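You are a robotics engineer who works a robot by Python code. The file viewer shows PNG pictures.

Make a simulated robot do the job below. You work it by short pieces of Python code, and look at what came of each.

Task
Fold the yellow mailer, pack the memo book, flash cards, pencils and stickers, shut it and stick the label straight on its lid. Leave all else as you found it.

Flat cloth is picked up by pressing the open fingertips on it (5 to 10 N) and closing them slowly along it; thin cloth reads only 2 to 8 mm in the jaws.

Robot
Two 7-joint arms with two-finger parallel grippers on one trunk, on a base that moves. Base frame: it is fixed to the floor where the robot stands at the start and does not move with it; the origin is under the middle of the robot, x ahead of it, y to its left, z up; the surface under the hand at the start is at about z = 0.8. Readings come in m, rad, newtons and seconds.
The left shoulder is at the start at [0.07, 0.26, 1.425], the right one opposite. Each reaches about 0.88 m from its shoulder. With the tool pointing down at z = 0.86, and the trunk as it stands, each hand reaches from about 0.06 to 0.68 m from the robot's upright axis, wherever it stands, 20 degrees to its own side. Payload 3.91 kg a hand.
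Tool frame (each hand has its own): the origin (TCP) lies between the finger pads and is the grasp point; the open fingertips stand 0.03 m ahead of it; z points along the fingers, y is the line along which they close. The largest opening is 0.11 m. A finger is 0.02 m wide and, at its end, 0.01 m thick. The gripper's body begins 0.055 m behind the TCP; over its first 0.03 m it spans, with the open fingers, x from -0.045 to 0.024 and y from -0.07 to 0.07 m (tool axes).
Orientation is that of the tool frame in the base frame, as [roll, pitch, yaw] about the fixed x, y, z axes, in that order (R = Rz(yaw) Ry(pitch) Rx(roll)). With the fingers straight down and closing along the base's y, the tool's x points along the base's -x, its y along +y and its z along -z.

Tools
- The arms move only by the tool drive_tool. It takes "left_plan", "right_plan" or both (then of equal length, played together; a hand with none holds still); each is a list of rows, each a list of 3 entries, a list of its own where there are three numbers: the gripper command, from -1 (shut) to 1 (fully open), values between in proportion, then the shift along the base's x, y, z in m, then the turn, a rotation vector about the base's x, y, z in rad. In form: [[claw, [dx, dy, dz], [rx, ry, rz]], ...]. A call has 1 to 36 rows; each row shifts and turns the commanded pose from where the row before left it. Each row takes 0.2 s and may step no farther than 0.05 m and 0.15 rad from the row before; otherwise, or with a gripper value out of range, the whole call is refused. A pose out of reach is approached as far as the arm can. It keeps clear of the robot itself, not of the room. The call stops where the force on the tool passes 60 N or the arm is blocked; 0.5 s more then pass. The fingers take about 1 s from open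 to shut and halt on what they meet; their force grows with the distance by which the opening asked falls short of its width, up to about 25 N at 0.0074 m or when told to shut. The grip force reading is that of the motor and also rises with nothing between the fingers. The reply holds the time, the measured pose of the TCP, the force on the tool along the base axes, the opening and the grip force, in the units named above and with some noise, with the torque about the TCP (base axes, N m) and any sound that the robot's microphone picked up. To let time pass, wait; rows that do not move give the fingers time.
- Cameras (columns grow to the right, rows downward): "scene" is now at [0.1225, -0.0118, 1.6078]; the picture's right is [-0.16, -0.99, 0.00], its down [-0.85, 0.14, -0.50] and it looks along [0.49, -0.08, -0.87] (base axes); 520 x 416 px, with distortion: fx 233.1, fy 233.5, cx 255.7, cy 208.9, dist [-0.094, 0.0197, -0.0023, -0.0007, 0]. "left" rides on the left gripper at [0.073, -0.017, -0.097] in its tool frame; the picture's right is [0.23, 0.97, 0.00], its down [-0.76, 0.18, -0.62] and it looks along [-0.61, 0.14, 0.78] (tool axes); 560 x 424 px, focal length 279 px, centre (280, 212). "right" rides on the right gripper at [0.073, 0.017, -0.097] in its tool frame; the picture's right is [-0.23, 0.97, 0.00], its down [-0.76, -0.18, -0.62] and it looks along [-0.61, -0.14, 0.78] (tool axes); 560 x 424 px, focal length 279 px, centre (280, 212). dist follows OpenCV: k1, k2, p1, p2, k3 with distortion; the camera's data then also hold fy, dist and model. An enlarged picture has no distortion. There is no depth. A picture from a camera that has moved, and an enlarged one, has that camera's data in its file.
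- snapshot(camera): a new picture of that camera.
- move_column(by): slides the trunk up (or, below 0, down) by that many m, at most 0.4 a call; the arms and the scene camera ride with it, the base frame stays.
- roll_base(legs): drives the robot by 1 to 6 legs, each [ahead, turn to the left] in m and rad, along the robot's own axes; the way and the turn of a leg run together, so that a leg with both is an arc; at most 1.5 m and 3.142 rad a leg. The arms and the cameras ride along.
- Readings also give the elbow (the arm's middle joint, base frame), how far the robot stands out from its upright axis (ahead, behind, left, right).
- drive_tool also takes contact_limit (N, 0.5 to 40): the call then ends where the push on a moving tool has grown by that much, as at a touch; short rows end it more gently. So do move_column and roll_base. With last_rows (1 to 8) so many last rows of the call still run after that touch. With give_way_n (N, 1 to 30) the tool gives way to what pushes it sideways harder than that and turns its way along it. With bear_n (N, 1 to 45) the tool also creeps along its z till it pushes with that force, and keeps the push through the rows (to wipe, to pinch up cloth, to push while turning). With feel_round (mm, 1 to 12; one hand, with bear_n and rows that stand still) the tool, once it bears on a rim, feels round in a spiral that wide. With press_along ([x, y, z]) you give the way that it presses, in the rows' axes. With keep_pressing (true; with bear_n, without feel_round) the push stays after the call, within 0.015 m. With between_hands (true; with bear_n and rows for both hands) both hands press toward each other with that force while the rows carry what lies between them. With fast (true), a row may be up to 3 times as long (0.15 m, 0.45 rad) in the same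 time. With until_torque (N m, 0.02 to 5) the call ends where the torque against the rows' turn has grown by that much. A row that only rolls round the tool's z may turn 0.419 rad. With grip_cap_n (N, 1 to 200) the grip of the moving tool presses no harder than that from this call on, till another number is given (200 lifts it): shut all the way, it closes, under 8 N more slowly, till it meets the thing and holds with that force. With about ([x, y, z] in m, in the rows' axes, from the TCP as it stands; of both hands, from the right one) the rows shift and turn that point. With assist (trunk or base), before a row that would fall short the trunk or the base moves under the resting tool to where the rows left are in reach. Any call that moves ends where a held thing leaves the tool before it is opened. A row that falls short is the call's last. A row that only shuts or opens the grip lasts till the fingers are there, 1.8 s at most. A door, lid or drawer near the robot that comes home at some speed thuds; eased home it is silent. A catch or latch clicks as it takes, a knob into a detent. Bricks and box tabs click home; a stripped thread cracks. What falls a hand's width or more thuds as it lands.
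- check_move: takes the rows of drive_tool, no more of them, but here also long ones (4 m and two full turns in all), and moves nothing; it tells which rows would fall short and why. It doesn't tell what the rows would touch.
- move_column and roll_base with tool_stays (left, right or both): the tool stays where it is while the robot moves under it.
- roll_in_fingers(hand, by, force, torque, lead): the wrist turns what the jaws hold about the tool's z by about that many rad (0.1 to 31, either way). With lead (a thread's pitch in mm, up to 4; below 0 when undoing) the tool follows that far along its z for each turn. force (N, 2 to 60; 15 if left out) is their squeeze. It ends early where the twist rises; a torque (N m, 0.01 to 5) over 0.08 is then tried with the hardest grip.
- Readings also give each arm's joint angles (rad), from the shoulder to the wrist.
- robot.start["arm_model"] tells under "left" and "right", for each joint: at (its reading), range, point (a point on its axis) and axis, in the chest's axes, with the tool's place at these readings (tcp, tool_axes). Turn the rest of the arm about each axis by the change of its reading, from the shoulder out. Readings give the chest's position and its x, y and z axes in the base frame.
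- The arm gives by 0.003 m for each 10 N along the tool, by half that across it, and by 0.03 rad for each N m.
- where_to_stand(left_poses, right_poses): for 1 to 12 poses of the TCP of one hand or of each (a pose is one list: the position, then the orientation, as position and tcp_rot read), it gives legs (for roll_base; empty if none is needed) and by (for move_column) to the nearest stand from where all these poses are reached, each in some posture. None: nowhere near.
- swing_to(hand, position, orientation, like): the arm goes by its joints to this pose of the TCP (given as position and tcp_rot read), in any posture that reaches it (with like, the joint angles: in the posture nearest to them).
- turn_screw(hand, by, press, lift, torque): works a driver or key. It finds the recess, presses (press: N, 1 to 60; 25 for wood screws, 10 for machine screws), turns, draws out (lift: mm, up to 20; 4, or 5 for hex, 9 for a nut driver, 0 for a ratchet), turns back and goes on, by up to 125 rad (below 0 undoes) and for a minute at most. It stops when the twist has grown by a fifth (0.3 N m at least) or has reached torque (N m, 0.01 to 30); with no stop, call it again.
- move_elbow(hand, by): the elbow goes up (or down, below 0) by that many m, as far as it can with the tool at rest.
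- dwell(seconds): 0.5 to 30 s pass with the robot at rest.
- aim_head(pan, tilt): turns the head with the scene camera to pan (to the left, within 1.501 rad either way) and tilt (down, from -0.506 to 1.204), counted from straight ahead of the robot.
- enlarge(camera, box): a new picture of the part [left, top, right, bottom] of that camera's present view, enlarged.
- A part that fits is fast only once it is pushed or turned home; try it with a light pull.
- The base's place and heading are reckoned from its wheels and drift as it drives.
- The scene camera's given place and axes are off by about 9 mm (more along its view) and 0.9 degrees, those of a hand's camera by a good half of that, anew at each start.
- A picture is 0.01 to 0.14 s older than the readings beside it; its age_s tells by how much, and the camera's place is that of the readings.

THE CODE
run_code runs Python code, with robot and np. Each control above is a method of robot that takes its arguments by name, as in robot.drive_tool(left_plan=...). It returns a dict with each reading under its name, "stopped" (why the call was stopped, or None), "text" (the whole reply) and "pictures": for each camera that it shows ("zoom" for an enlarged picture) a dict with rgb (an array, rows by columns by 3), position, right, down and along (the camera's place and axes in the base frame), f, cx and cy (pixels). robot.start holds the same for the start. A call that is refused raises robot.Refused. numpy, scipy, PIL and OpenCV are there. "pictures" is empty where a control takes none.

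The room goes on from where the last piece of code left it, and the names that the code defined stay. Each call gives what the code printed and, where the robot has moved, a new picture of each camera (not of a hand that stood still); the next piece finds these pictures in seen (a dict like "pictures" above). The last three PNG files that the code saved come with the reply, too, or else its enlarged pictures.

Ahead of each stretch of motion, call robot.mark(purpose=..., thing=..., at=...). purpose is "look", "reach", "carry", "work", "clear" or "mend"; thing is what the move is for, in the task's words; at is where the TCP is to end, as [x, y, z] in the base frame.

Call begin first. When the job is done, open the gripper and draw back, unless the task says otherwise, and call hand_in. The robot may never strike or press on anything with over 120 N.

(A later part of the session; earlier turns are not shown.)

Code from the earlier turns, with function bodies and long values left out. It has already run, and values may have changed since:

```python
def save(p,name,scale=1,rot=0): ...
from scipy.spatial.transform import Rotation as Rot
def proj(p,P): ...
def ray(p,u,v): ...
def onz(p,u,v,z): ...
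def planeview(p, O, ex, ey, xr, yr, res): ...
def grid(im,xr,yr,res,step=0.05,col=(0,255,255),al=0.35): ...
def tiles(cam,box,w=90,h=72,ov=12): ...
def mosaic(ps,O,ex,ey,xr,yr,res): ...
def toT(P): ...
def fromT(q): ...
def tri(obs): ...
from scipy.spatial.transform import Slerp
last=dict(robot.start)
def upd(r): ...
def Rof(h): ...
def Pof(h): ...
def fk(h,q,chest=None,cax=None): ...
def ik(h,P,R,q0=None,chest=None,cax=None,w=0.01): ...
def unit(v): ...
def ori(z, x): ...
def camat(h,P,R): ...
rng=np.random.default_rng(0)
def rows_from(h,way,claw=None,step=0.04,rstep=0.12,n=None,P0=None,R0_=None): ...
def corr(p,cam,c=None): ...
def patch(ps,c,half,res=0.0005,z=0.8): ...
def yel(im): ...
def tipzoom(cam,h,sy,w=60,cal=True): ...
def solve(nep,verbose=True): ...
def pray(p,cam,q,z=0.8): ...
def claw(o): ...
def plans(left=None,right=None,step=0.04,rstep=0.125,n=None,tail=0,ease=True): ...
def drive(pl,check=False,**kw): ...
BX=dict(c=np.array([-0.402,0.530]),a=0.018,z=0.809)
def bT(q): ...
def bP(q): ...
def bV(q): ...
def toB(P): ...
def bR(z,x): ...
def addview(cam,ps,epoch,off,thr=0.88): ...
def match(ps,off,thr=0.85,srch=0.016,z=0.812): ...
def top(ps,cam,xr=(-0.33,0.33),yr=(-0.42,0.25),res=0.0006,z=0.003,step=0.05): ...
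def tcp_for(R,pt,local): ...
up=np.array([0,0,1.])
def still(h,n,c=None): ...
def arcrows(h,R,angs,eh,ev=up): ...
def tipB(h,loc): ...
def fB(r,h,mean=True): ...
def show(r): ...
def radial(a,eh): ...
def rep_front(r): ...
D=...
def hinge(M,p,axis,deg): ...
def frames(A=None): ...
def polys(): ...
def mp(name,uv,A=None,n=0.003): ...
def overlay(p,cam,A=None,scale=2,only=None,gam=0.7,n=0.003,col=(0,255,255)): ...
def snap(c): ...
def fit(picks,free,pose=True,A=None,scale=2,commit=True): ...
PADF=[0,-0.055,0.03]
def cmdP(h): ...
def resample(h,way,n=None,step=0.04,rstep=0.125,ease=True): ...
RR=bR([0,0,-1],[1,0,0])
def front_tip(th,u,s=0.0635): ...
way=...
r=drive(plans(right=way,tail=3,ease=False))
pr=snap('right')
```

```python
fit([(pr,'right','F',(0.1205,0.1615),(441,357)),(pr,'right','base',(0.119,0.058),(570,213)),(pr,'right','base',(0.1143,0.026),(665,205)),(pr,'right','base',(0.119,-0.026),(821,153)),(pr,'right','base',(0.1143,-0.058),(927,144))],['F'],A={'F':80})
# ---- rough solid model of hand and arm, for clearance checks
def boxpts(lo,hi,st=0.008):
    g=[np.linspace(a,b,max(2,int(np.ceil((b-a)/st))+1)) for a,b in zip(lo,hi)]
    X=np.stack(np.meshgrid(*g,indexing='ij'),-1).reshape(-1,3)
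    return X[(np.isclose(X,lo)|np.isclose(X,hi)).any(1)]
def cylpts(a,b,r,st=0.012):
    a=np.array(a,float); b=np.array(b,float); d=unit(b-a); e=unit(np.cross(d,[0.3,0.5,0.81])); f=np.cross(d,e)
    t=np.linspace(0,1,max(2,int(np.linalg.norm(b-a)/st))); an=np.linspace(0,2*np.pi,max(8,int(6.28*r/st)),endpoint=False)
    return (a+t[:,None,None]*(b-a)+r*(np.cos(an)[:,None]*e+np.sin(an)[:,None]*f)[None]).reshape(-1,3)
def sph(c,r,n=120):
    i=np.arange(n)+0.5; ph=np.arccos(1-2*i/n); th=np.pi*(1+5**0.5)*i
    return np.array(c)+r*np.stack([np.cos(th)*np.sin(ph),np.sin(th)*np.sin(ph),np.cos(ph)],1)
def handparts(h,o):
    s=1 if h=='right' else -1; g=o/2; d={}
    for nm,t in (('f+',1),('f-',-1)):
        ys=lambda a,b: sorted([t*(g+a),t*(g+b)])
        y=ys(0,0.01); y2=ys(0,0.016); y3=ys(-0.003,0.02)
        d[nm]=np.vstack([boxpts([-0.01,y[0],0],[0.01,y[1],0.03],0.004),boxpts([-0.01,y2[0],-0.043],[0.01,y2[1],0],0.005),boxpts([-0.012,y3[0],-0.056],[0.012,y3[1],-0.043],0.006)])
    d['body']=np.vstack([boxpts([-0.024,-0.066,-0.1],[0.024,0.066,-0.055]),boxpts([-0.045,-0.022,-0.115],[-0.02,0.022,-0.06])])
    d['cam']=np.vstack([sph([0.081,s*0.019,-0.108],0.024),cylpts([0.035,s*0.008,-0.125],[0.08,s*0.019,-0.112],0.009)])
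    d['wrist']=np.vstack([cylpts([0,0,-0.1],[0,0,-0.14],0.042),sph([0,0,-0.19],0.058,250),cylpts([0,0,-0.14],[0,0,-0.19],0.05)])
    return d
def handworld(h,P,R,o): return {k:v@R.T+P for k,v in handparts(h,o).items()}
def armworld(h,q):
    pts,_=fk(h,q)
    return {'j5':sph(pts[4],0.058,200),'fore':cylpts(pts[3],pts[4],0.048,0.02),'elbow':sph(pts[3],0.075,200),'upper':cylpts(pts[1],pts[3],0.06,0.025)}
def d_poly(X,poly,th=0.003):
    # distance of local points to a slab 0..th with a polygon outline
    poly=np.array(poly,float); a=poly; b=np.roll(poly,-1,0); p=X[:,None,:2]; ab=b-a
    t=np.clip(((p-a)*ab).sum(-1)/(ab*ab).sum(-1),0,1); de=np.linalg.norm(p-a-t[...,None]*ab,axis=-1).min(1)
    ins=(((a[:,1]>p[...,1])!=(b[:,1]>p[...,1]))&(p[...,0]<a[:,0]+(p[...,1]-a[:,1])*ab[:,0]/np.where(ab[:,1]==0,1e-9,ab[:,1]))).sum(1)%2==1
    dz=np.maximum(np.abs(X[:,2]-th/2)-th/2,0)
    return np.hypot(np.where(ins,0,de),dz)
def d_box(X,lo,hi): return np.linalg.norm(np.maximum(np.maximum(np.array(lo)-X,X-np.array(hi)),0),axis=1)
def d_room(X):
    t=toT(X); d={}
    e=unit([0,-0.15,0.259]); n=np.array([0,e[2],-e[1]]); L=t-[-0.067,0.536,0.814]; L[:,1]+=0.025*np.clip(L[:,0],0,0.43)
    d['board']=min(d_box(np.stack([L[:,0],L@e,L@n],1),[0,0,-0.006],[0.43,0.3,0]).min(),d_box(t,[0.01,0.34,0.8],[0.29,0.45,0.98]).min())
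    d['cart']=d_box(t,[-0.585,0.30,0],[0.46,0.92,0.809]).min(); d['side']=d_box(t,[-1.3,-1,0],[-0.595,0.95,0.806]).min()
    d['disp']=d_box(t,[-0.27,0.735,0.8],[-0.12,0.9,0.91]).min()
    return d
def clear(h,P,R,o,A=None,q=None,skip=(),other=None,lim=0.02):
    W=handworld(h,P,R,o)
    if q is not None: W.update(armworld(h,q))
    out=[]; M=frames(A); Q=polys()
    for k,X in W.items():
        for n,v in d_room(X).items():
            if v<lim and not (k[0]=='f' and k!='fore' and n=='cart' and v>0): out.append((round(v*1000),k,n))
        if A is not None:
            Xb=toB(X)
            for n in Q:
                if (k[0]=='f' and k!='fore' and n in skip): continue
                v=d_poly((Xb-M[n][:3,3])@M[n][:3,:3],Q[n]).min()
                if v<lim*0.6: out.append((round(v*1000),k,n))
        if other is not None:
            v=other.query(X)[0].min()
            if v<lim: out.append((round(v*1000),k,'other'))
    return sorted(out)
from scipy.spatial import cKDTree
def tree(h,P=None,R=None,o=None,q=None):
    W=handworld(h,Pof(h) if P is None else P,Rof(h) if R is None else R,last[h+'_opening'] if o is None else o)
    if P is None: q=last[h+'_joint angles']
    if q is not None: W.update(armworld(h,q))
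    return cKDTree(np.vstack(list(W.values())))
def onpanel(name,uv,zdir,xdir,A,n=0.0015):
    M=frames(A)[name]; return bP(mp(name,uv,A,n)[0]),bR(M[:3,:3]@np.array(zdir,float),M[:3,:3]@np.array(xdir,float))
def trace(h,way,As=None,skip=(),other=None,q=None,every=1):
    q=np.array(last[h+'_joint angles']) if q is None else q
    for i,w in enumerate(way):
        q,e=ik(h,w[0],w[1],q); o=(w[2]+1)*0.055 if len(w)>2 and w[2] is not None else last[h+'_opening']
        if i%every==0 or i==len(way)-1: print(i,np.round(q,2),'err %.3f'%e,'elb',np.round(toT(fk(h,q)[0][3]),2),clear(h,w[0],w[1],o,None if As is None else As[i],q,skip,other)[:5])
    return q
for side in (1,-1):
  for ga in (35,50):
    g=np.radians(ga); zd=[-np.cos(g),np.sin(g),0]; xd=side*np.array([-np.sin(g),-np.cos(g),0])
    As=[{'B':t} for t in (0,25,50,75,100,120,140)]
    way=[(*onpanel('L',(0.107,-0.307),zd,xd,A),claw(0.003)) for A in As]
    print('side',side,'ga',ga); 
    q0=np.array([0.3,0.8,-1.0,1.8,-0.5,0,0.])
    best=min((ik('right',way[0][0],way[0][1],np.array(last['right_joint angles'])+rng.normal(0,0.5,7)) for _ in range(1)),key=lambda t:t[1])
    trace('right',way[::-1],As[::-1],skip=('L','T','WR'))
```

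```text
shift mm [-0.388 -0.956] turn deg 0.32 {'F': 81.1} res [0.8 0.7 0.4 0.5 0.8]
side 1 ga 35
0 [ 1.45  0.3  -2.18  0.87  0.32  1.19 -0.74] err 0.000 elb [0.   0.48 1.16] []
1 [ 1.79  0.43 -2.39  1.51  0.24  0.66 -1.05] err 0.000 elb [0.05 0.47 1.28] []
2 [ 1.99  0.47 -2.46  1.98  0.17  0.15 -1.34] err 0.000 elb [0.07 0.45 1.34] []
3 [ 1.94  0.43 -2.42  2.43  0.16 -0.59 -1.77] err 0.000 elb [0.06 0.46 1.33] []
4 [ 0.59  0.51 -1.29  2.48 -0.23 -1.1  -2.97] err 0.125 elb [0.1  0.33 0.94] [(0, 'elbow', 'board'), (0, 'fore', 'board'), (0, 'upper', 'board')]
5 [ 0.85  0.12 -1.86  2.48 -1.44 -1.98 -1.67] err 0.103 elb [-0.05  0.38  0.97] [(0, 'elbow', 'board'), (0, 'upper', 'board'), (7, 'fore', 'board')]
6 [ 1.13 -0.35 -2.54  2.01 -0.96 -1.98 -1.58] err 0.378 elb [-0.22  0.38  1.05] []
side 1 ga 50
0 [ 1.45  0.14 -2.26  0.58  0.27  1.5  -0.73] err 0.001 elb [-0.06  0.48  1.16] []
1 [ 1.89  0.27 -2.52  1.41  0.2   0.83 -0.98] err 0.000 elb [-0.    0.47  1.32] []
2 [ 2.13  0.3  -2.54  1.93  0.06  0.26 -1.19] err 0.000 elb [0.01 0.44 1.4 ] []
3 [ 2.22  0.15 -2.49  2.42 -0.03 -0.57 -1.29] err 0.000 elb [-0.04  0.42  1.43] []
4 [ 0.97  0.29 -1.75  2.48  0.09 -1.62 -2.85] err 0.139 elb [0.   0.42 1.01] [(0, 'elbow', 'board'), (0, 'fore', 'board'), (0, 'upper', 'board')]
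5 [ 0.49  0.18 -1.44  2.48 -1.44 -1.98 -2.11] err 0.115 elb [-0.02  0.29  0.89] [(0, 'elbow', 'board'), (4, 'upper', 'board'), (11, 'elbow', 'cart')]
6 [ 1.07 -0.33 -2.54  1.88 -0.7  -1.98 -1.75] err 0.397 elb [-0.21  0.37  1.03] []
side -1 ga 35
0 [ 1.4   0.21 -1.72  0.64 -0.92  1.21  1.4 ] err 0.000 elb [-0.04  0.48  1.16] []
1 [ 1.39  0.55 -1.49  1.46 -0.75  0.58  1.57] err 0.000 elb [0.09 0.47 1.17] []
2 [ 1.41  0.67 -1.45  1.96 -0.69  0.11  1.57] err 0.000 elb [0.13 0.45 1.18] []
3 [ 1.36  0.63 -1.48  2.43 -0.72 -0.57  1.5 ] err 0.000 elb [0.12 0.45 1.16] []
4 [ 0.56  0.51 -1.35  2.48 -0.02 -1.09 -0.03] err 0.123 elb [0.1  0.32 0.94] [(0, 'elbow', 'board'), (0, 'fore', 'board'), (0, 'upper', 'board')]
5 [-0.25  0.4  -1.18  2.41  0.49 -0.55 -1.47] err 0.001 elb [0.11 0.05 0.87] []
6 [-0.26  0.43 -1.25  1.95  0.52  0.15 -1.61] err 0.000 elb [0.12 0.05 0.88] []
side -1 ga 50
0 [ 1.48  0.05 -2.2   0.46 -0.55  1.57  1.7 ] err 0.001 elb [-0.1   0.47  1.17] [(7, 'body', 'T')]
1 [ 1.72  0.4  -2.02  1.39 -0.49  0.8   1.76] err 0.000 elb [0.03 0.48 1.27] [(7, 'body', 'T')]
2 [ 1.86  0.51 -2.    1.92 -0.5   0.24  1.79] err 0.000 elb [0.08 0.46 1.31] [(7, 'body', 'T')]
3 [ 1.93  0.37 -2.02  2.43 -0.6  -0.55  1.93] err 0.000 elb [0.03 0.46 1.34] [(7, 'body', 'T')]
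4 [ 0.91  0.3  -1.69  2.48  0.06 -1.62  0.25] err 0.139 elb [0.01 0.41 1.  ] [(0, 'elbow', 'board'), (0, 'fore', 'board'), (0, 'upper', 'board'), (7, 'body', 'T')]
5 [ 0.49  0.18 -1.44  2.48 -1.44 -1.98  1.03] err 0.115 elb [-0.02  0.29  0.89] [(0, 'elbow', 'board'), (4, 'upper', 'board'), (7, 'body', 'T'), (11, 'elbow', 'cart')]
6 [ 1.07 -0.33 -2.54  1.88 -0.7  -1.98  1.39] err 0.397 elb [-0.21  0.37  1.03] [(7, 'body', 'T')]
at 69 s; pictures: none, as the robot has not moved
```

```python
def touch(h,R,o,name,uv,A,side=-1,parts=('f+','f-'),loc=(0,0,0.03),gap=0.0):
    """TCP such that the point loc of the tool lies over uv of the panel and the fingers just touch its outer (side=-1) or inner (+1) face"""
    M=frames(A)[name]; P=tcp_for(R,bP(mp(name,uv,A,0)[0]),loc)
    hp=handparts(h,o); X=toB(np.vstack([hp[k] for k in parts])@R.T+P); L=(X-M[:3,3])@M[:3,:3]
    L2=L.copy(); L2[:,2]=0.0015; ins=d_poly(L2,polys()[name])<0.0012
    s=(-L[ins,2].max()-gap) if side<0 else (0.003-L[ins,2].min()+gap)
    return P+s*bV(M[:3,2])
def trace(h,way,As=None,skip=(),other=None,q=None,every=1,dz=0):
    q=np.array(last[h+'_joint angles']) if q is None else q
    keep=last['chest position']; last['chest position']=(np.array(keep)+[0,0,dz]).tolist()
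    try:
        for i,w in enumerate(way):
            q,e=ik(h,w[0],w[1],q); o=(w[2]+1)*0.055 if len(w)>2 and w[2] is not None else last[h+'_opening']
            if i%every==0 or i==len(way)-1: print(i,np.round(q,2),'err %.3f'%e,'elb',np.round(toT(fk(h,q)[0][3]),2),clear(h,w[0],w[1],o,None if As is None else As[i],q,skip,other)[:5])
    finally: last['chest position']=keep
    return q
tlf=tree('left')
for xd,nm in (([1,0,1],'cam right'),([0,-1,0],'cam near'),([0,1,0],'cam far')):
    t=np.radians(45); R=bR([-np.sin(t),0,-np.cos(t)],xd)
    As=[{'B':b,'L':l} for b,l in ((0,0),(20,12),(45,10),(70,5),(100,5),(120,5),(140,5))]
    way=[(touch('right',R,0,'T',(0.085,-0.337),A),R,-1) for A in As]
    print(nm); trace('right',way[::-1],As[::-1],skip=('T',),dz=0.18)
```

```text
cam right
0 [ 1.29  0.06 -1.82  0.45 -0.9   0.77  1.8 ] err 0.001 elb [-0.09  0.46  1.29] []
1 [ 1.33  0.38 -1.61  1.26 -0.88  0.34  2.12] err 0.000 elb [0.03 0.47 1.32] []
2 [ 1.31  0.5  -1.55  1.7  -0.88  0.12  2.36] err 0.000 elb [0.07 0.46 1.32] []
3 [ 1.2   0.52 -1.58  2.13 -0.85 -0.25  2.61] err 0.000 elb [0.08 0.45 1.28] []
4 [ 1.    0.46 -1.67  2.23 -0.78 -0.54  2.55] err 0.000 elb [0.06 0.42 1.21] []
5 [ 0.7   0.45 -1.78  2.06 -0.48 -0.66  2.12] err 0.000 elb [0.07 0.35 1.13] [(2, 'elbow', 'board'), (17, 'fore', 'board')]
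6 [ 0.53  0.37 -1.86  1.6  -0.21 -0.38  1.81] err 0.000 elb [0.05 0.3  1.09] [(1, 'body', 'WR'), (6, 'elbow', 'board')]
cam near
0 [ 1.12  0.29 -1.32  0.87 -0.89  0.24  2.21] err 0.000 elb [-0.    0.45  1.25] []
1 [ 1.08  0.46 -1.23  1.43 -0.93 -0.01  2.5 ] err 0.000 elb [0.06 0.44 1.25] []
2 [ 1.04  0.54 -1.21  1.83 -0.96 -0.19  2.75] err 0.000 elb [0.09 0.43 1.24] []
3 [ 0.73  0.48 -1.02  2.24 -1.2  -0.56  2.97] err 0.004 elb [0.08 0.37 1.16] [(9, 'elbow', 'board')]
4 [ 0.43  0.45 -1.09  2.3  -1.05 -0.83  2.74] err 0.000 elb [0.09 0.29 1.09] [(16, 'elbow', 'board')]
5 [ 0.07  0.47 -1.15  2.08 -0.46 -0.8   1.97] err 0.000 elb [0.12 0.17 1.06] []
6 [ 0.02  0.39 -1.21  1.62 -0.24 -0.45  1.69] err 0.000 elb [0.09 0.15 1.04] [(3, 'body', 'WR')]
cam far
0 [ 1.41  0.27 -2.25  1.04 -0.08  0.48 -0.2 ] err 0.000 elb [-0.01  0.48  1.33] []
1 [ 1.57  0.4  -2.24  1.51 -0.13  0.21 -0.15] err 0.000 elb [0.04 0.48 1.39] []
2 [ 1.65  0.46 -2.23  1.87 -0.16 -0.06 -0.09] err 0.000 elb [0.06 0.48 1.41] []
3 [ 1.54  0.42 -2.25  2.25 -0.13 -0.54 -0.09] err 0.000 elb [0.05 0.48 1.38] []
4 [ 1.21  0.37 -2.26  2.3   0.03 -0.83 -0.39] err 0.000 elb [0.03 0.45 1.26] []
5 [ 0.87  0.34 -2.33  2.08  0.36 -0.79 -0.81] err 0.000 elb [0.03 0.39 1.15] [(6, 'elbow', 'board'), (19, 'fore', 'board')]
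6 [ 0.68  0.26 -2.37  1.61  0.41 -0.49 -0.78] err 0.000 elb [0.01 0.33 1.1 ] [(0, 'elbow', 'board'), (8, 'fore', 'board')]
at 69 s; pictures: none, as the robot has not moved
```

```python
BXnow=dict(BX)
BX.update(c=np.array([-0.42,0.455]),a=0.0)
RRv=bR([0,0,-1],[1,0,0])
trt=tree('right',bP([0.06,0.005,0.033]),RRv,0.07)
for dz in (0.08,0.18):
  for xd,nm in (([-1,0,1],'cam left'),([0,-1,0],'cam near'),([0,1,0],'cam far')):
    t=np.radians(45); R=bR([np.sin(t),0,-np.cos(t)],xd)
    As=[{'B':b,'L':l} for b,l in ((0,0),(20,12),(45,10),(70,5),(100,5),(120,5),(140,5))]
    way=[(touch('left',R,0,'T',(-0.085,-0.345),A),R,-1) for A in As]
    print(dz,nm); trace('left',way[::-1],As[::-1],skip=('T',),dz=dz)
for b in (60,70,80,90): print(b,clear('right',bP([0.06,0.005,0.033]),RRv,0.07,{'B':b,'L':6},skip=('base',)))
BX.update(BXnow)
```

```text
0.08 cam left
0 [ 1.77  0.41 -2.54  1.38  0.04  0.54 -2.97] err 0.026 elb [-0.73  0.34  1.35] []
1 [ 1.99  0.54 -2.54  1.75 -0.07  0.39 -2.97] err 0.037 elb [-0.77  0.29  1.42] []
2 [ 2.15  0.71 -2.54  2.11 -0.19  0.23 -2.97] err 0.044 elb [-0.81  0.23  1.45] []
3 [ 1.23  1.12 -1.19  2.48 -1.05  0.1  -2.97] err 0.098 elb [-0.89  0.14  1.25] []
4 [ 0.89  1.03 -1.    2.48 -1.2  -0.01 -2.97] err 0.315 elb [-0.87  0.13  1.18] []
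5 [ 0.54  0.83 -1.07  2.48 -1.34 -0.49 -2.97] err 0.408 elb [-0.82  0.12  1.08] []
6 [ 0.32  0.72 -1.19  2.48 -1.44 -0.95 -2.97] err 0.460 elb [-0.78  0.08  1.02] [(0, 'body', 'side'), (12, 'f+', 'side')]
0.08 cam near
0 [ 1.32  0.38 -1.27  0.8  -1.39  0.46  1.79] err 0.001 elb [-0.71  0.34  1.22] []
1 [ 1.24  0.62 -1.06  1.43 -1.4   0.35  2.18] err 0.000 elb [-0.78  0.28  1.21] []
2 [ 1.16  0.81 -0.94  1.89 -1.36  0.35  2.48] err 0.000 elb [-0.83  0.23  1.21] []
3 [ 0.97  1.11 -0.89  2.44 -1.14  0.3   2.73] err 0.000 elb [-0.89  0.12  1.21] []
4 [ 1.83  1.2  -2.54  2.48 -0.41  0.09  2.35] err 0.077 elb [-0.9   0.1   1.32] []
5 [ 1.34  1.22 -2.54  2.44 -0.18 -0.16  1.97] err 0.000 elb [-0.9   0.09  1.25] []
6 [ 0.95  0.98 -2.47  2.03  0.1  -0.04  1.86] err 0.000 elb [-0.86  0.13  1.15] [(0, 'body', 'side'), (10, 'body', 'WL'), (15, 'f+', 'side'), (19, 'wrist', 'side')]
0.08 cam far
0 [ 1.56  0.46 -2.02  1.13 -0.61  0.82 -0.76] err 0.000 elb [-0.74  0.33  1.29] []
1 [ 1.68  0.68 -1.95  1.57 -0.65  0.64 -0.63] err 0.000 elb [-0.8   0.28  1.33] []
2 [ 1.75  0.88 -1.92  1.95 -0.67  0.5  -0.51] err 0.000 elb [-0.85  0.22  1.34] []
3 [ 1.75  1.16 -1.96  2.43 -0.67  0.26 -0.46] err 0.000 elb [-0.89  0.13  1.33] []
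4 [ 1.83  1.2  -2.54  2.48 -0.41  0.09 -0.79] err 0.077 elb [-0.9   0.1   1.32] []
5 [ 1.34  1.22 -2.54  2.44 -0.18 -0.16 -1.17] err 0.000 elb [-0.9   0.09  1.25] []
6 [ 0.95  0.98 -2.47  2.03  0.1  -0.04 -1.29] err 0.000 elb [-0.86  0.13  1.15] [(0, 'body', 'side'), (15, 'f-', 'side'), (18, 'cam', 'side'), (19, 'wrist', 'side')]
0.18 cam left
0 [ 1.52  0.33 -2.54  1.12  0.14  0.58 -2.97] err 0.071 elb [-0.7   0.35  1.36] []
1 [ 1.76  0.47 -2.54  1.61 -0.    0.34 -2.97] err 0.119 elb [-0.75  0.32  1.45] []
2 [ 1.92  0.6  -2.54  2.02 -0.13  0.1  -2.97] err 0.150 elb [-0.78  0.28  1.49] []
3 [ 0.67  0.86 -0.7   2.48 -1.44 -0.17 -2.97] err 0.158 elb [-0.83  0.14  1.22] []
4 [ 0.53  0.82 -0.86  2.48 -1.44 -0.39 -2.97] err 0.307 elb [-0.82  0.12  1.18] []
5 [ 0.36  0.74 -1.12  2.48 -1.44 -0.84 -2.97] err 0.414 elb [-0.78  0.09  1.13] []
6 [ 0.3   0.67 -1.29  2.38 -1.44 -1.08 -2.97] err 0.629 elb [-0.76  0.08  1.11] [(0, 'body', 'side'), (12, 'f+', 'side')]
0.18 cam near
0 [ 1.26  0.19 -1.61  0.39 -1.23  0.76  1.6 ] err 0.001 elb [-0.64  0.36  1.29] []
1 [ 1.17  0.61 -1.3   1.32 -1.16  0.38  2.06] err 0.000 elb [-0.78  0.28  1.29] []
2 [ 1.09  0.83 -1.21  1.79 -1.12  0.29  2.3 ] err 0.000 elb [-0.83  0.21  1.29] []
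3 [ 0.89  1.11 -1.23  2.27 -0.94  0.12  2.42] err 0.000 elb [-0.88  0.11  1.29] []
4 [ 0.62  1.23 -1.34  2.36 -0.73 -0.06  2.17] err 0.000 elb [-0.89  0.05  1.28] []
5 [ 0.34  1.17 -1.46  2.14 -0.47 -0.09  1.8 ] err 0.000 elb [-0.88  0.01  1.24] []
6 [ 0.25  0.93 -1.52  1.65 -0.36  0.1   1.61] err 0.000 elb [-0.83  0.03  1.16] [(0, 'body', 'side'), (10, 'body', 'WL'), (15, 'f+', 'side'), (19, 'wrist', 'side')]
0.18 cam far
0 [ 1.38  0.36 -2.1   0.9  -0.47  0.87 -0.82] err 0.000 elb [-0.7   0.34  1.32] []
1 [ 1.52  0.62 -2.05  1.44 -0.51  0.61 -0.72] err 0.000 elb [-0.78  0.3   1.38] []
2 [ 1.59  0.82 -2.04  1.84 -0.52  0.42 -0.65] err 0.000 elb [-0.84  0.24  1.4 ] []
3 [ 1.53  1.08 -2.12  2.28 -0.5   0.13 -0.71] err 0.000 elb [-0.88  0.15  1.38] []
4 [ 1.29  1.17 -2.23  2.35 -0.36 -0.06 -0.99] err 0.000 elb [-0.89  0.11  1.34] []
5 [ 0.93  1.09 -2.3   2.14 -0.08 -0.08 -1.28] err 0.000 elb [-0.88  0.1   1.27] []
6 [ 0.66  0.85 -2.25  1.66  0.09  0.12 -1.3 ] err 0.000 elb [-0.82  0.11  1.18] [(0, 'body', 'side'), (15, 'f-', 'side'), (18, 'cam', 'side'), (19, 'wrist', 'side')]
60 []
70 []
80 []
90 [(11, 'wrist', 'L')]
at 69 s; pictures: none, as the robot has not moved
```

```python
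BX.update(c=np.array([-0.425,0.465]),a=np.radians(9))
t=np.radians(40); RH=bR([np.sin(t),0,-np.cos(t)],[0,1,0])
As=[{'B':b,'L':l} for b,l in ((0,0),(20,12),(45,10),(70,5),(100,5),(120,5),(140,5))]
way=[(touch('left',RH,0,'T',(-0.088,-0.345),A),RH,-1) for A in As]
for dz in (0.12,0.18): trace('left',way[::-1],As[::-1],skip=('T',),dz=dz); print()
for nm,xd,tt,u,v,o in (('cam far',[0,1,0],0,0.265,0.02,0.04),('cam right',[1,0,0],10,0.215,0.02,0.08),('cam right',[1,0,0],20,0.185,0.02,0.08),('cam right',[1,0,0],0,0.255,0.02,0.08)):
    t=np.radians(tt); R=bR([-np.sin(t),0,-np.cos(t)],xd); P=tcp_for(R,bP([u,v,0.003]),[0.01,0,0.03])
    print(nm,tt,u); trace('right',[(P,R,claw(o))]*4,[{'B':b,'L':5} for b in (80,100,120,140)],skip=('IR','SR','PR'),dz=0.18)
trace('right',[(bP([0.06,0.005,0.033]),bR([0,0,-1],[1,0,0]),claw(0.07))],[{'B':80}],skip=('base',),dz=0.18)
BX.update(BXnow)
```

```text
0 [ 1.51  0.53 -2.    1.22 -0.59  0.61 -0.68] err 0.000 elb [-0.76  0.32  1.31] []
1 [ 1.63  0.73 -1.95  1.66 -0.64  0.42 -0.53] err 0.000 elb [-0.81  0.27  1.35] []
2 [ 1.7   0.89 -1.93  2.03 -0.67  0.26 -0.4 ] err 0.000 elb [-0.85  0.22  1.37] []
3 [ 1.98  0.91 -2.54  2.48 -0.28 -0.08 -0.38] err 0.017 elb [-0.86  0.19  1.42] []
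4 [ 1.57  1.01 -2.54  2.48 -0.17 -0.26 -0.74] err 0.123 elb [-0.88  0.17  1.32] []
5 [ 1.04  1.   -2.5   2.45  0.15 -0.52 -1.2 ] err 0.000 elb [-0.87  0.13  1.21] []
6 [ 0.78  0.82 -2.45  2.    0.3  -0.31 -1.2 ] err 0.000 elb [-0.82  0.14  1.13] [(9, 'body', 'side')]

0 [ 1.4   0.48 -2.03  1.09 -0.52  0.63 -0.72] err 0.000 elb [-0.74  0.32  1.33] []
1 [ 1.52  0.69 -1.99  1.58 -0.56  0.4  -0.6 ] err 0.000 elb [-0.8   0.28  1.38] []
2 [ 1.58  0.86 -1.99  1.97 -0.58  0.2  -0.5 ] err 0.000 elb [-0.84  0.23  1.4 ] []
3 [ 1.48  1.03 -2.05  2.41 -0.54 -0.16 -0.5 ] err 0.000 elb [-0.88  0.17  1.37] []
4 [ 1.15  1.08 -2.15  2.48 -0.32 -0.43 -0.82] err 0.001 elb [-0.88  0.13  1.31] []
5 [ 0.75  1.02 -2.19  2.26  0.03 -0.42 -1.23] err 0.000 elb [-0.86  0.09  1.23] []
6 [ 0.56  0.8  -2.17  1.77  0.17 -0.18 -1.24] err 0.000 elb [-0.81  0.1   1.16] [(9, 'body', 'side')]

cam far 0 0.265
0 [ 1.37  0.16 -2.54  1.34 -0.56  0.   -0.26] err 0.000 elb [-0.05  0.47  1.31] []
1 [ 1.37  0.16 -2.54  1.34 -0.56  0.   -0.26] err 0.000 elb [-0.05  0.47  1.31] []
2 [ 1.37  0.16 -2.54  1.34 -0.56  0.   -0.26] err 0.000 elb [-0.05  0.47  1.31] []
3 [ 1.37  0.16 -2.54  1.34 -0.56  0.   -0.26] err 0.000 elb [-0.05  0.47  1.31] []
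cam right 10 0.215
0 [ 1.22  0.25 -2.15  1.25 -0.69 -0.04  1.06] err 0.000 elb [-0.01  0.46  1.26] [(10, 'f-', 'FR')]
1 [ 1.22  0.25 -2.15  1.25 -0.69 -0.04  1.06] err 0.000 elb [-0.01  0.46  1.26] [(10, 'f-', 'FR')]
2 [ 1.22  0.25 -2.15  1.25 -0.69 -0.04  1.06] err 0.000 elb [-0.01  0.46  1.26] [(0, 'body', 'WR'), (4, 'wrist', 'WR'), (10, 'f-', 'FR')]
3 [ 1.22  0.25 -2.15  1.25 -0.69 -0.04  1.06] err 0.000 elb [-0.01  0.46  1.26] [(0, 'body', 'WR'), (6, 'f+', 'BR'), (10, 'f-', 'FR')]
cam right 20 0.185
0 [ 1.18  0.3  -2.09  1.24 -0.57  0.02  0.98] err 0.000 elb [0.   0.45 1.25] [(7, 'f-', 'FR')]
1 [ 1.18  0.3  -2.09  1.24 -0.57  0.02  0.98] err 0.000 elb [0.   0.45 1.25] [(7, 'f-', 'FR')]
2 [ 1.18  0.3  -2.09  1.24 -0.57  0.02  0.98] err 0.000 elb [0.   0.45 1.25] [(0, 'body', 'WR'), (1, 'wrist', 'WR'), (7, 'f-', 'FR'), (9, 'f+', 'BR')]
3 [ 1.18  0.3  -2.09  1.24 -0.57  0.02  0.98] err 0.000 elb [0.   0.45 1.25] [(0, 'body', 'WR'), (0, 'f+', 'BR'), (7, 'f-', 'FR')]
cam right 0 0.255
0 [ 1.25  0.21 -2.22  1.23 -0.81 -0.07  1.12] err 0.000 elb [-0.03  0.46  1.27] []
1 [ 1.25  0.21 -2.22  1.23 -0.81 -0.07  1.12] err 0.000 elb [-0.03  0.46  1.27] []
2 [ 1.25  0.21 -2.22  1.23 -0.81 -0.07  1.12] err 0.000 elb [-0.03  0.46  1.27] [(10, 'wrist', 'WR')]
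3 [ 1.25  0.21 -2.22  1.23 -0.81 -0.07  1.12] err 0.000 elb [-0.03  0.46  1.27] []
0 [ 1.17 -0.24 -2.22  0.83 -0.92  0.05  1.24] err 0.000 elb [-0.19  0.41  1.25] []
at 69 s; pictures: none, as the robot has not moved
```

```python
RRv=bR([0,0,-1],[1,0,0])
gl=np.array([0.098,0.0805,0.074])
robot.mark(purpose='reach',thing='front wall of the yellow mailer',at=bP(gl).tolist())
r=drive(plans(right=[(bP(gl),RRv,claw(0.04),3)]))
r=drive({'right_plan':still('right',1,-1)})
PL0=Pof('left').copy(); RL0=Rof('left')
BX.update(c=np.array([-0.425,0.48]),a=np.radians(9))
RRv=bR([0,0,-1],[1,0,0]); Pd=bP(gl)
robot.mark(purpose='carry',thing='yellow mailer',at=Pd.tolist())
r=drive(plans(left=[(PL0+0.02*up,RL0,None,2),(PL0+0.11*up,RL0)]))
r=drive(plans(right=[(Pd,RRv,-1,7)],tail=1),check=True)
z=robot.enlarge(camera='scene',box=[110,130,330,306])['pictures']['zoom']; save(overlay(z,'scene',{'F':90}),'c.png')
pr=snap('right'); save(overlay(pr,'right',{'F':90}),'a.png')
```

```text
t=70.5
  left B[-0.0353, -0.0245, 0.0325] F[0.5, -4.6, 31.3] o=0.0692 gf=0.0
  right B[0.0974, 0.0799, 0.0751] F[-0.4, -0.0, 0.3] o=0.0400 gf=0.0
  > left_still pressing with: 32
t=71.5
  left B[-0.0353, -0.0245, 0.0325] F[-0.0, -4.6, 31.2] o=0.0692 gf=0.1
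  right B[0.0971, 0.0794, 0.0752] F[0.2, -0.6, 0.1] o=0.0026 gf=25.1
  > left_still pressing with: 32
t=73.7
  left B[-0.0284, 0.0354, 0.1388] F[0.4, 0.3, -0.4] o=0.0697 gf=0.1
  right B[0.1208, 0.1183, 0.0742] F[-0.1, -0.8, 3.6] o=0.0026 gf=24.7
t=75.6
  left B[-0.0283, 0.0354, 0.1385] F[1.0, -0.1, -0.3] o=0.0697 gf=0.1
  right B[0.0954, 0.0813, 0.075] F[1.2, 2.1, 5.9] o=0.0026 gf=25.1
at 76 s; pictures: scene, right, left, c.png, a.png
```

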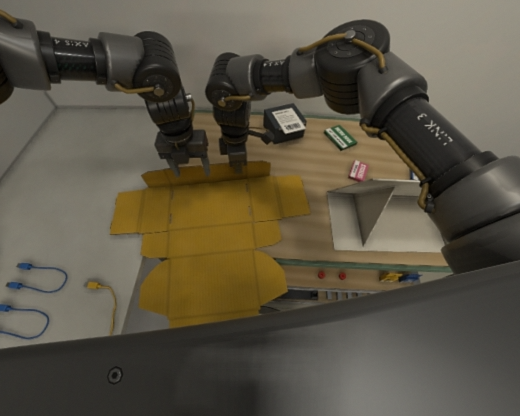

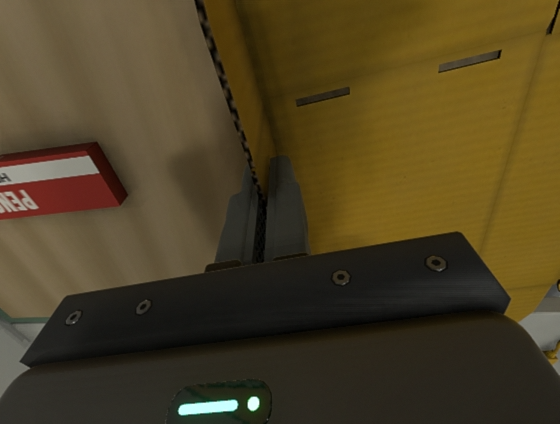

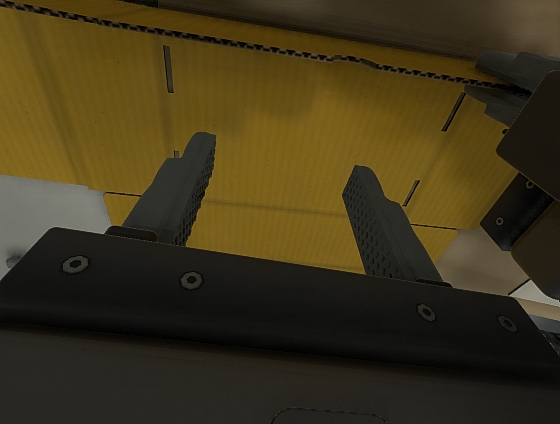

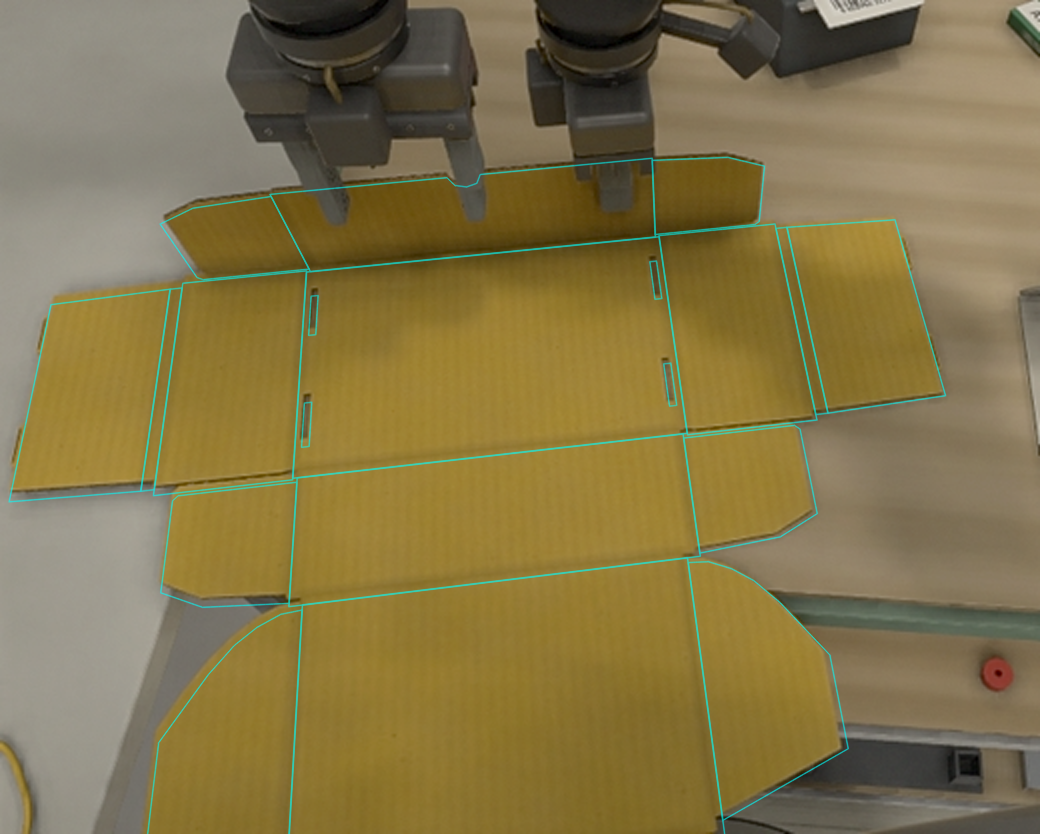

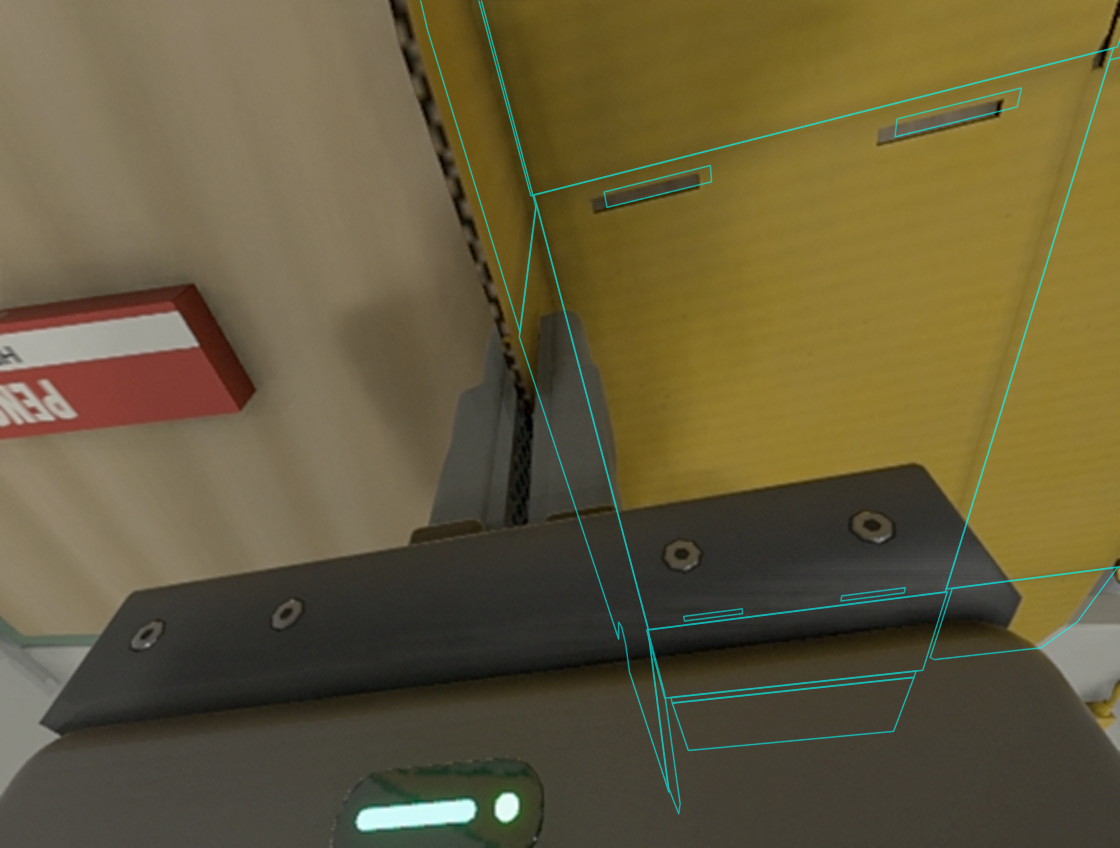

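```python
robot.mark(purpose='reach',thing='back wall of the yellow mailer',at=bP([-0.11,-0.345,0.01]).tolist())
r=drive({'right_plan':still('right',1,claw(0.07))})
r=show(robot.move_column(by=0.17))
Tz=robot.enlarge(camera='scene',box=[130,150,330,310])['pictures']['zoom']; save(overlay(Tz,'scene'),'c.png')
pr=snap('right'); save(overlay(pr,'right'),'a.png'); plf=snap('left'); save(overlay(plf,'left'),'b.png')
```

```text
t=77.8
  left B[-0.0282, 0.0358, 0.1383] F[-0.3, 0.0, 0.1] o=0.0697 gf=0.0
  right B[0.0968, 0.0792, 0.0767] F[0.2, -0.1, 0.2] o=0.0696 gf=0.0
t=80.3
  left B[-0.0286, 0.0361, 0.3068] F[0.4, 0.6, 0.3] o=0.0697 gf=0.0
  right B[0.0964, 0.0787, 0.2473] F[0.9, -0.3, 0.2] o=0.0696 gf=0.1
at 80 s; pictures: scene, right, left, c.png, a.png, b.png
```

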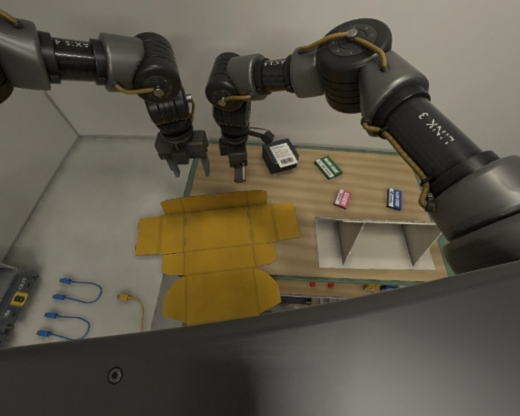

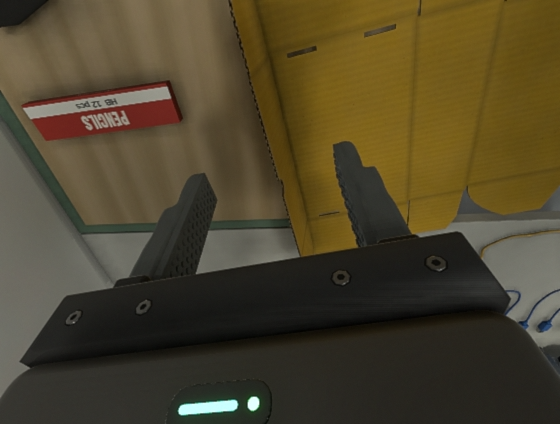

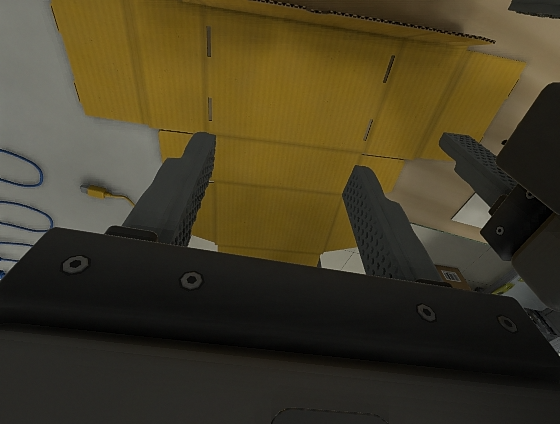

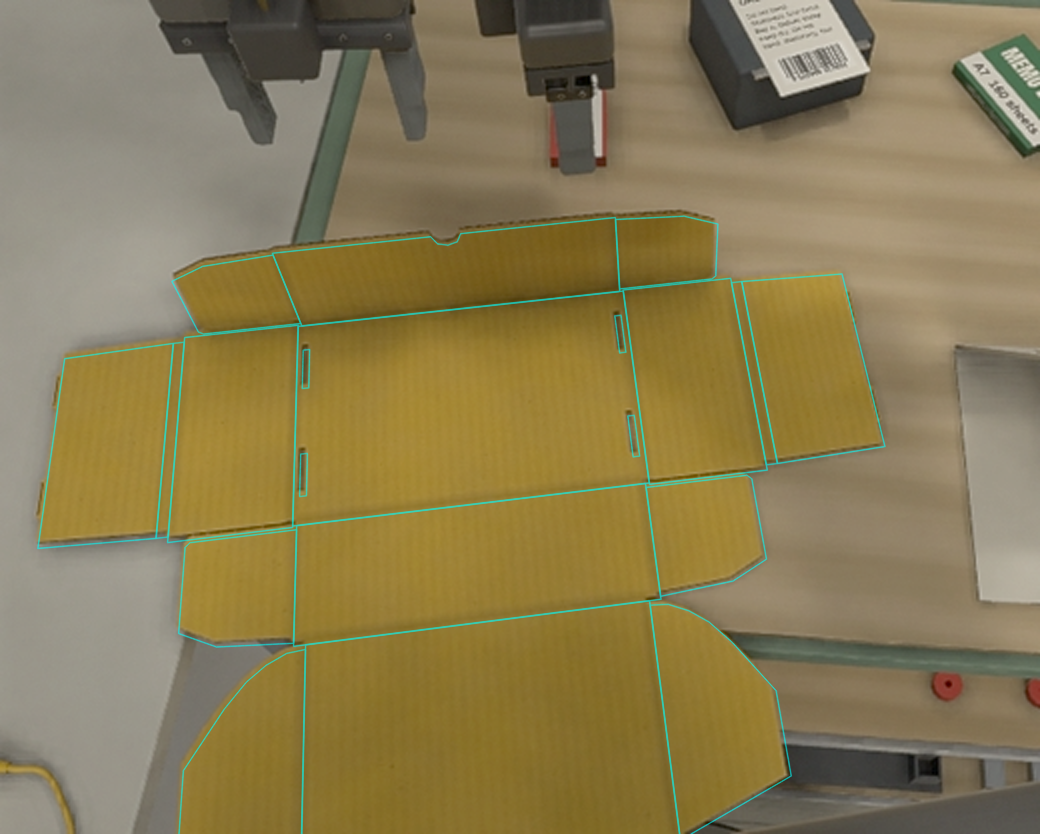

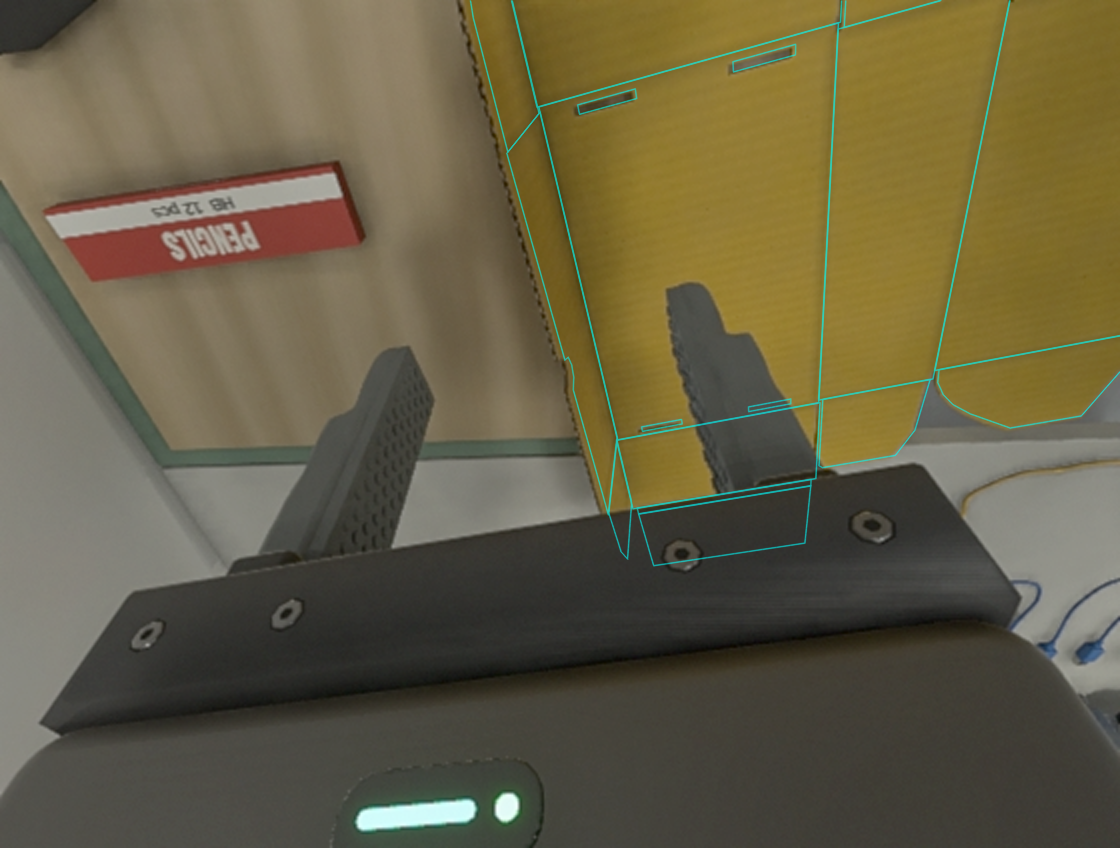

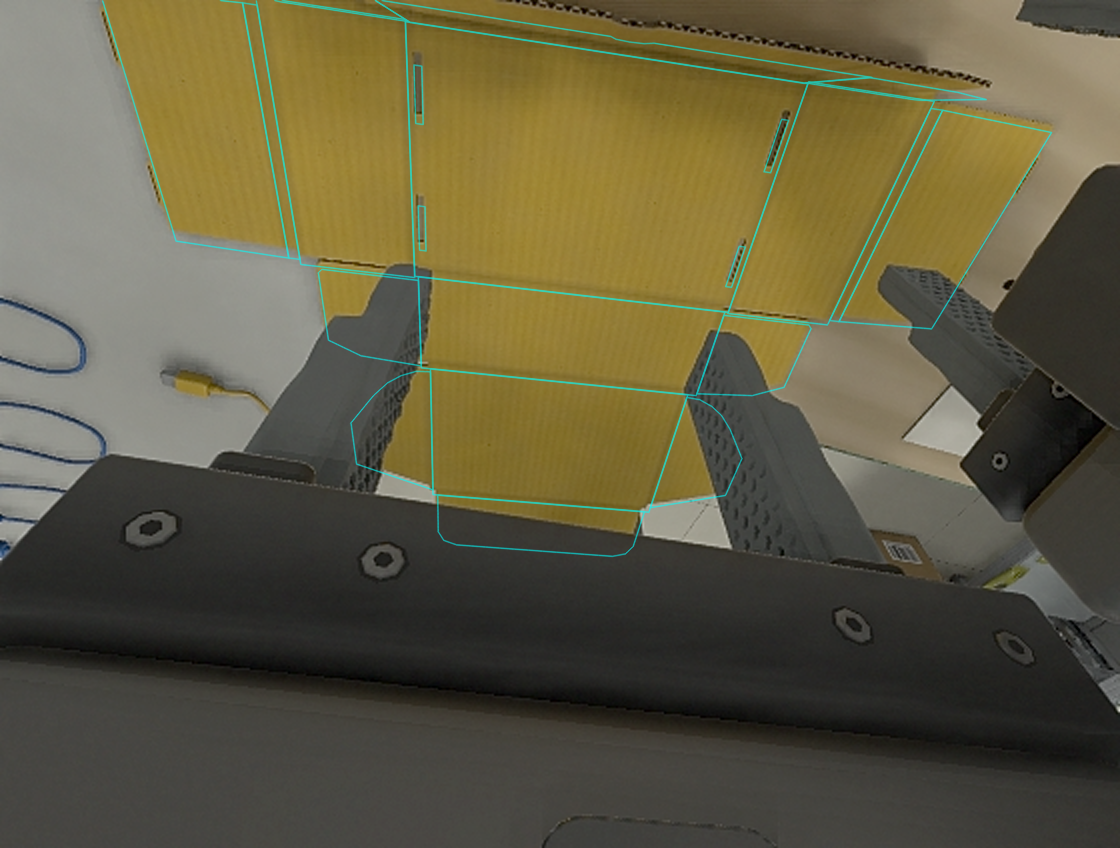

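```python
fit([(pr,'right','base',(0.119,0.058),(573,106)),(pr,'right','base',(0.119,-0.026),(727,63)),(pr,'right','F',(0.1205,0.1615),(500,154)),
     (plf,'left','base',(-0.119,0.058),(412,54)),(plf,'left','base',(0.119,0.058),(790,112)),(plf,'left','IL',(-0.2935,-0.073),(173,231)),(plf,'left','IR',(0.2935,0.073),(1050,125)),(plf,'left','F',(0.195,0.1435),(987,87)),
     (Tz,'scene','IL',(-0.2935,-0.073),(42,539)),(Tz,'scene','IR',(0.2935,-0.073),(881,443)),(Tz,'scene','WR',(0.1858,-0.281),(786,773))],['F'])
RRv=bR([0,0,-1],[1,0,0]); PRh=bP([0.06,0.008,0.033])
t=np.radians(40); RH=bR([np.sin(t),0,-np.cos(t)],[0,1,0])
HK=(-0.088,-0.345)
P0=touch('left',RH,0,'T',HK,{},gap=0.005); Pa=P0-0.05*RH[:,2]
wl=[(bP([-0.15,-0.2,0.17]),Slerp([0,1],Rot.from_matrix([Rof('left'),RH]))(0.7).as_matrix(),-0.8),(Pa,RH,-1)]
wr=[(bP([0.07,0.01,0.13]),RRv),(PRh+0.02*up,RRv),(PRh+0.002*up,RRv,None,1.5)]
print(toB(P0),toB(Pa))
trace('left',wl+[(P0,RH,-1)],[{}]*3)
r=drive(plans(left=wl,right=wr),check=True)
r=drive({'right_plan':still('right',4)},bear_n=25,keep_pressing=True)
plf=snap('left'); save(overlay(plf,'left'),'b.png')
print(last['left_joint angles'],toT(last['left_elbow']),toT(last['right_elbow']))
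```

```text
shift mm [-1.424  4.153] turn deg -0.31 {'F': 80.7} res [1.2 1.2 1.2 0.4 0.9 1.1 2.2 2.  1.8 0.4 0.8]
[-0.107 -0.345 -0.03 ] [-0.139 -0.345  0.008]
0 [ 1.37  0.97 -2.18  2.26 -0.53 -0.3  -0.66] err 0.000 elb [-0.87  0.19  1.33] []
1 [ 0.71  0.92 -2.26  1.91  0.14 -0.17 -1.23] err 0.000 elb [-0.84  0.11  1.19] [(9, 'f+', 'T'), (11, 'body', 'side')]
2 [ 0.63  0.79 -2.23  1.78  0.17 -0.18 -1.2 ] err 0.000 elb [-0.81  0.12  1.15] [(3, 'body', 'side'), (3, 'f+', 'T')]
t=84.2
  left B[-0.1409, -0.3441, 0.0094] F[0.1, 0.9, -0.2] o=0.0001 gf=16.6
  right B[0.0596, 0.0099, 0.0359] F[0.0, 0.1, 0.0] o=0.0696 gf=0.0
t=85.3
  left B[-0.1395, -0.3464, 0.0099] F[0.2, 0.2, 0.1] o=0.0001 gf=16.2
  right B[0.0591, 0.0088, 0.0326] F[1.9, -1.8, 16.8] o=0.0695 gf=0.1
  > right_still pressing with: 25
[0.635, 0.956, -2.129, 1.916, 0.061, -0.173, -1.262] [-0.844  0.091  1.192] [-0.204  0.409  1.237]
at 85 s; pictures: scene, right, left, b.png
```

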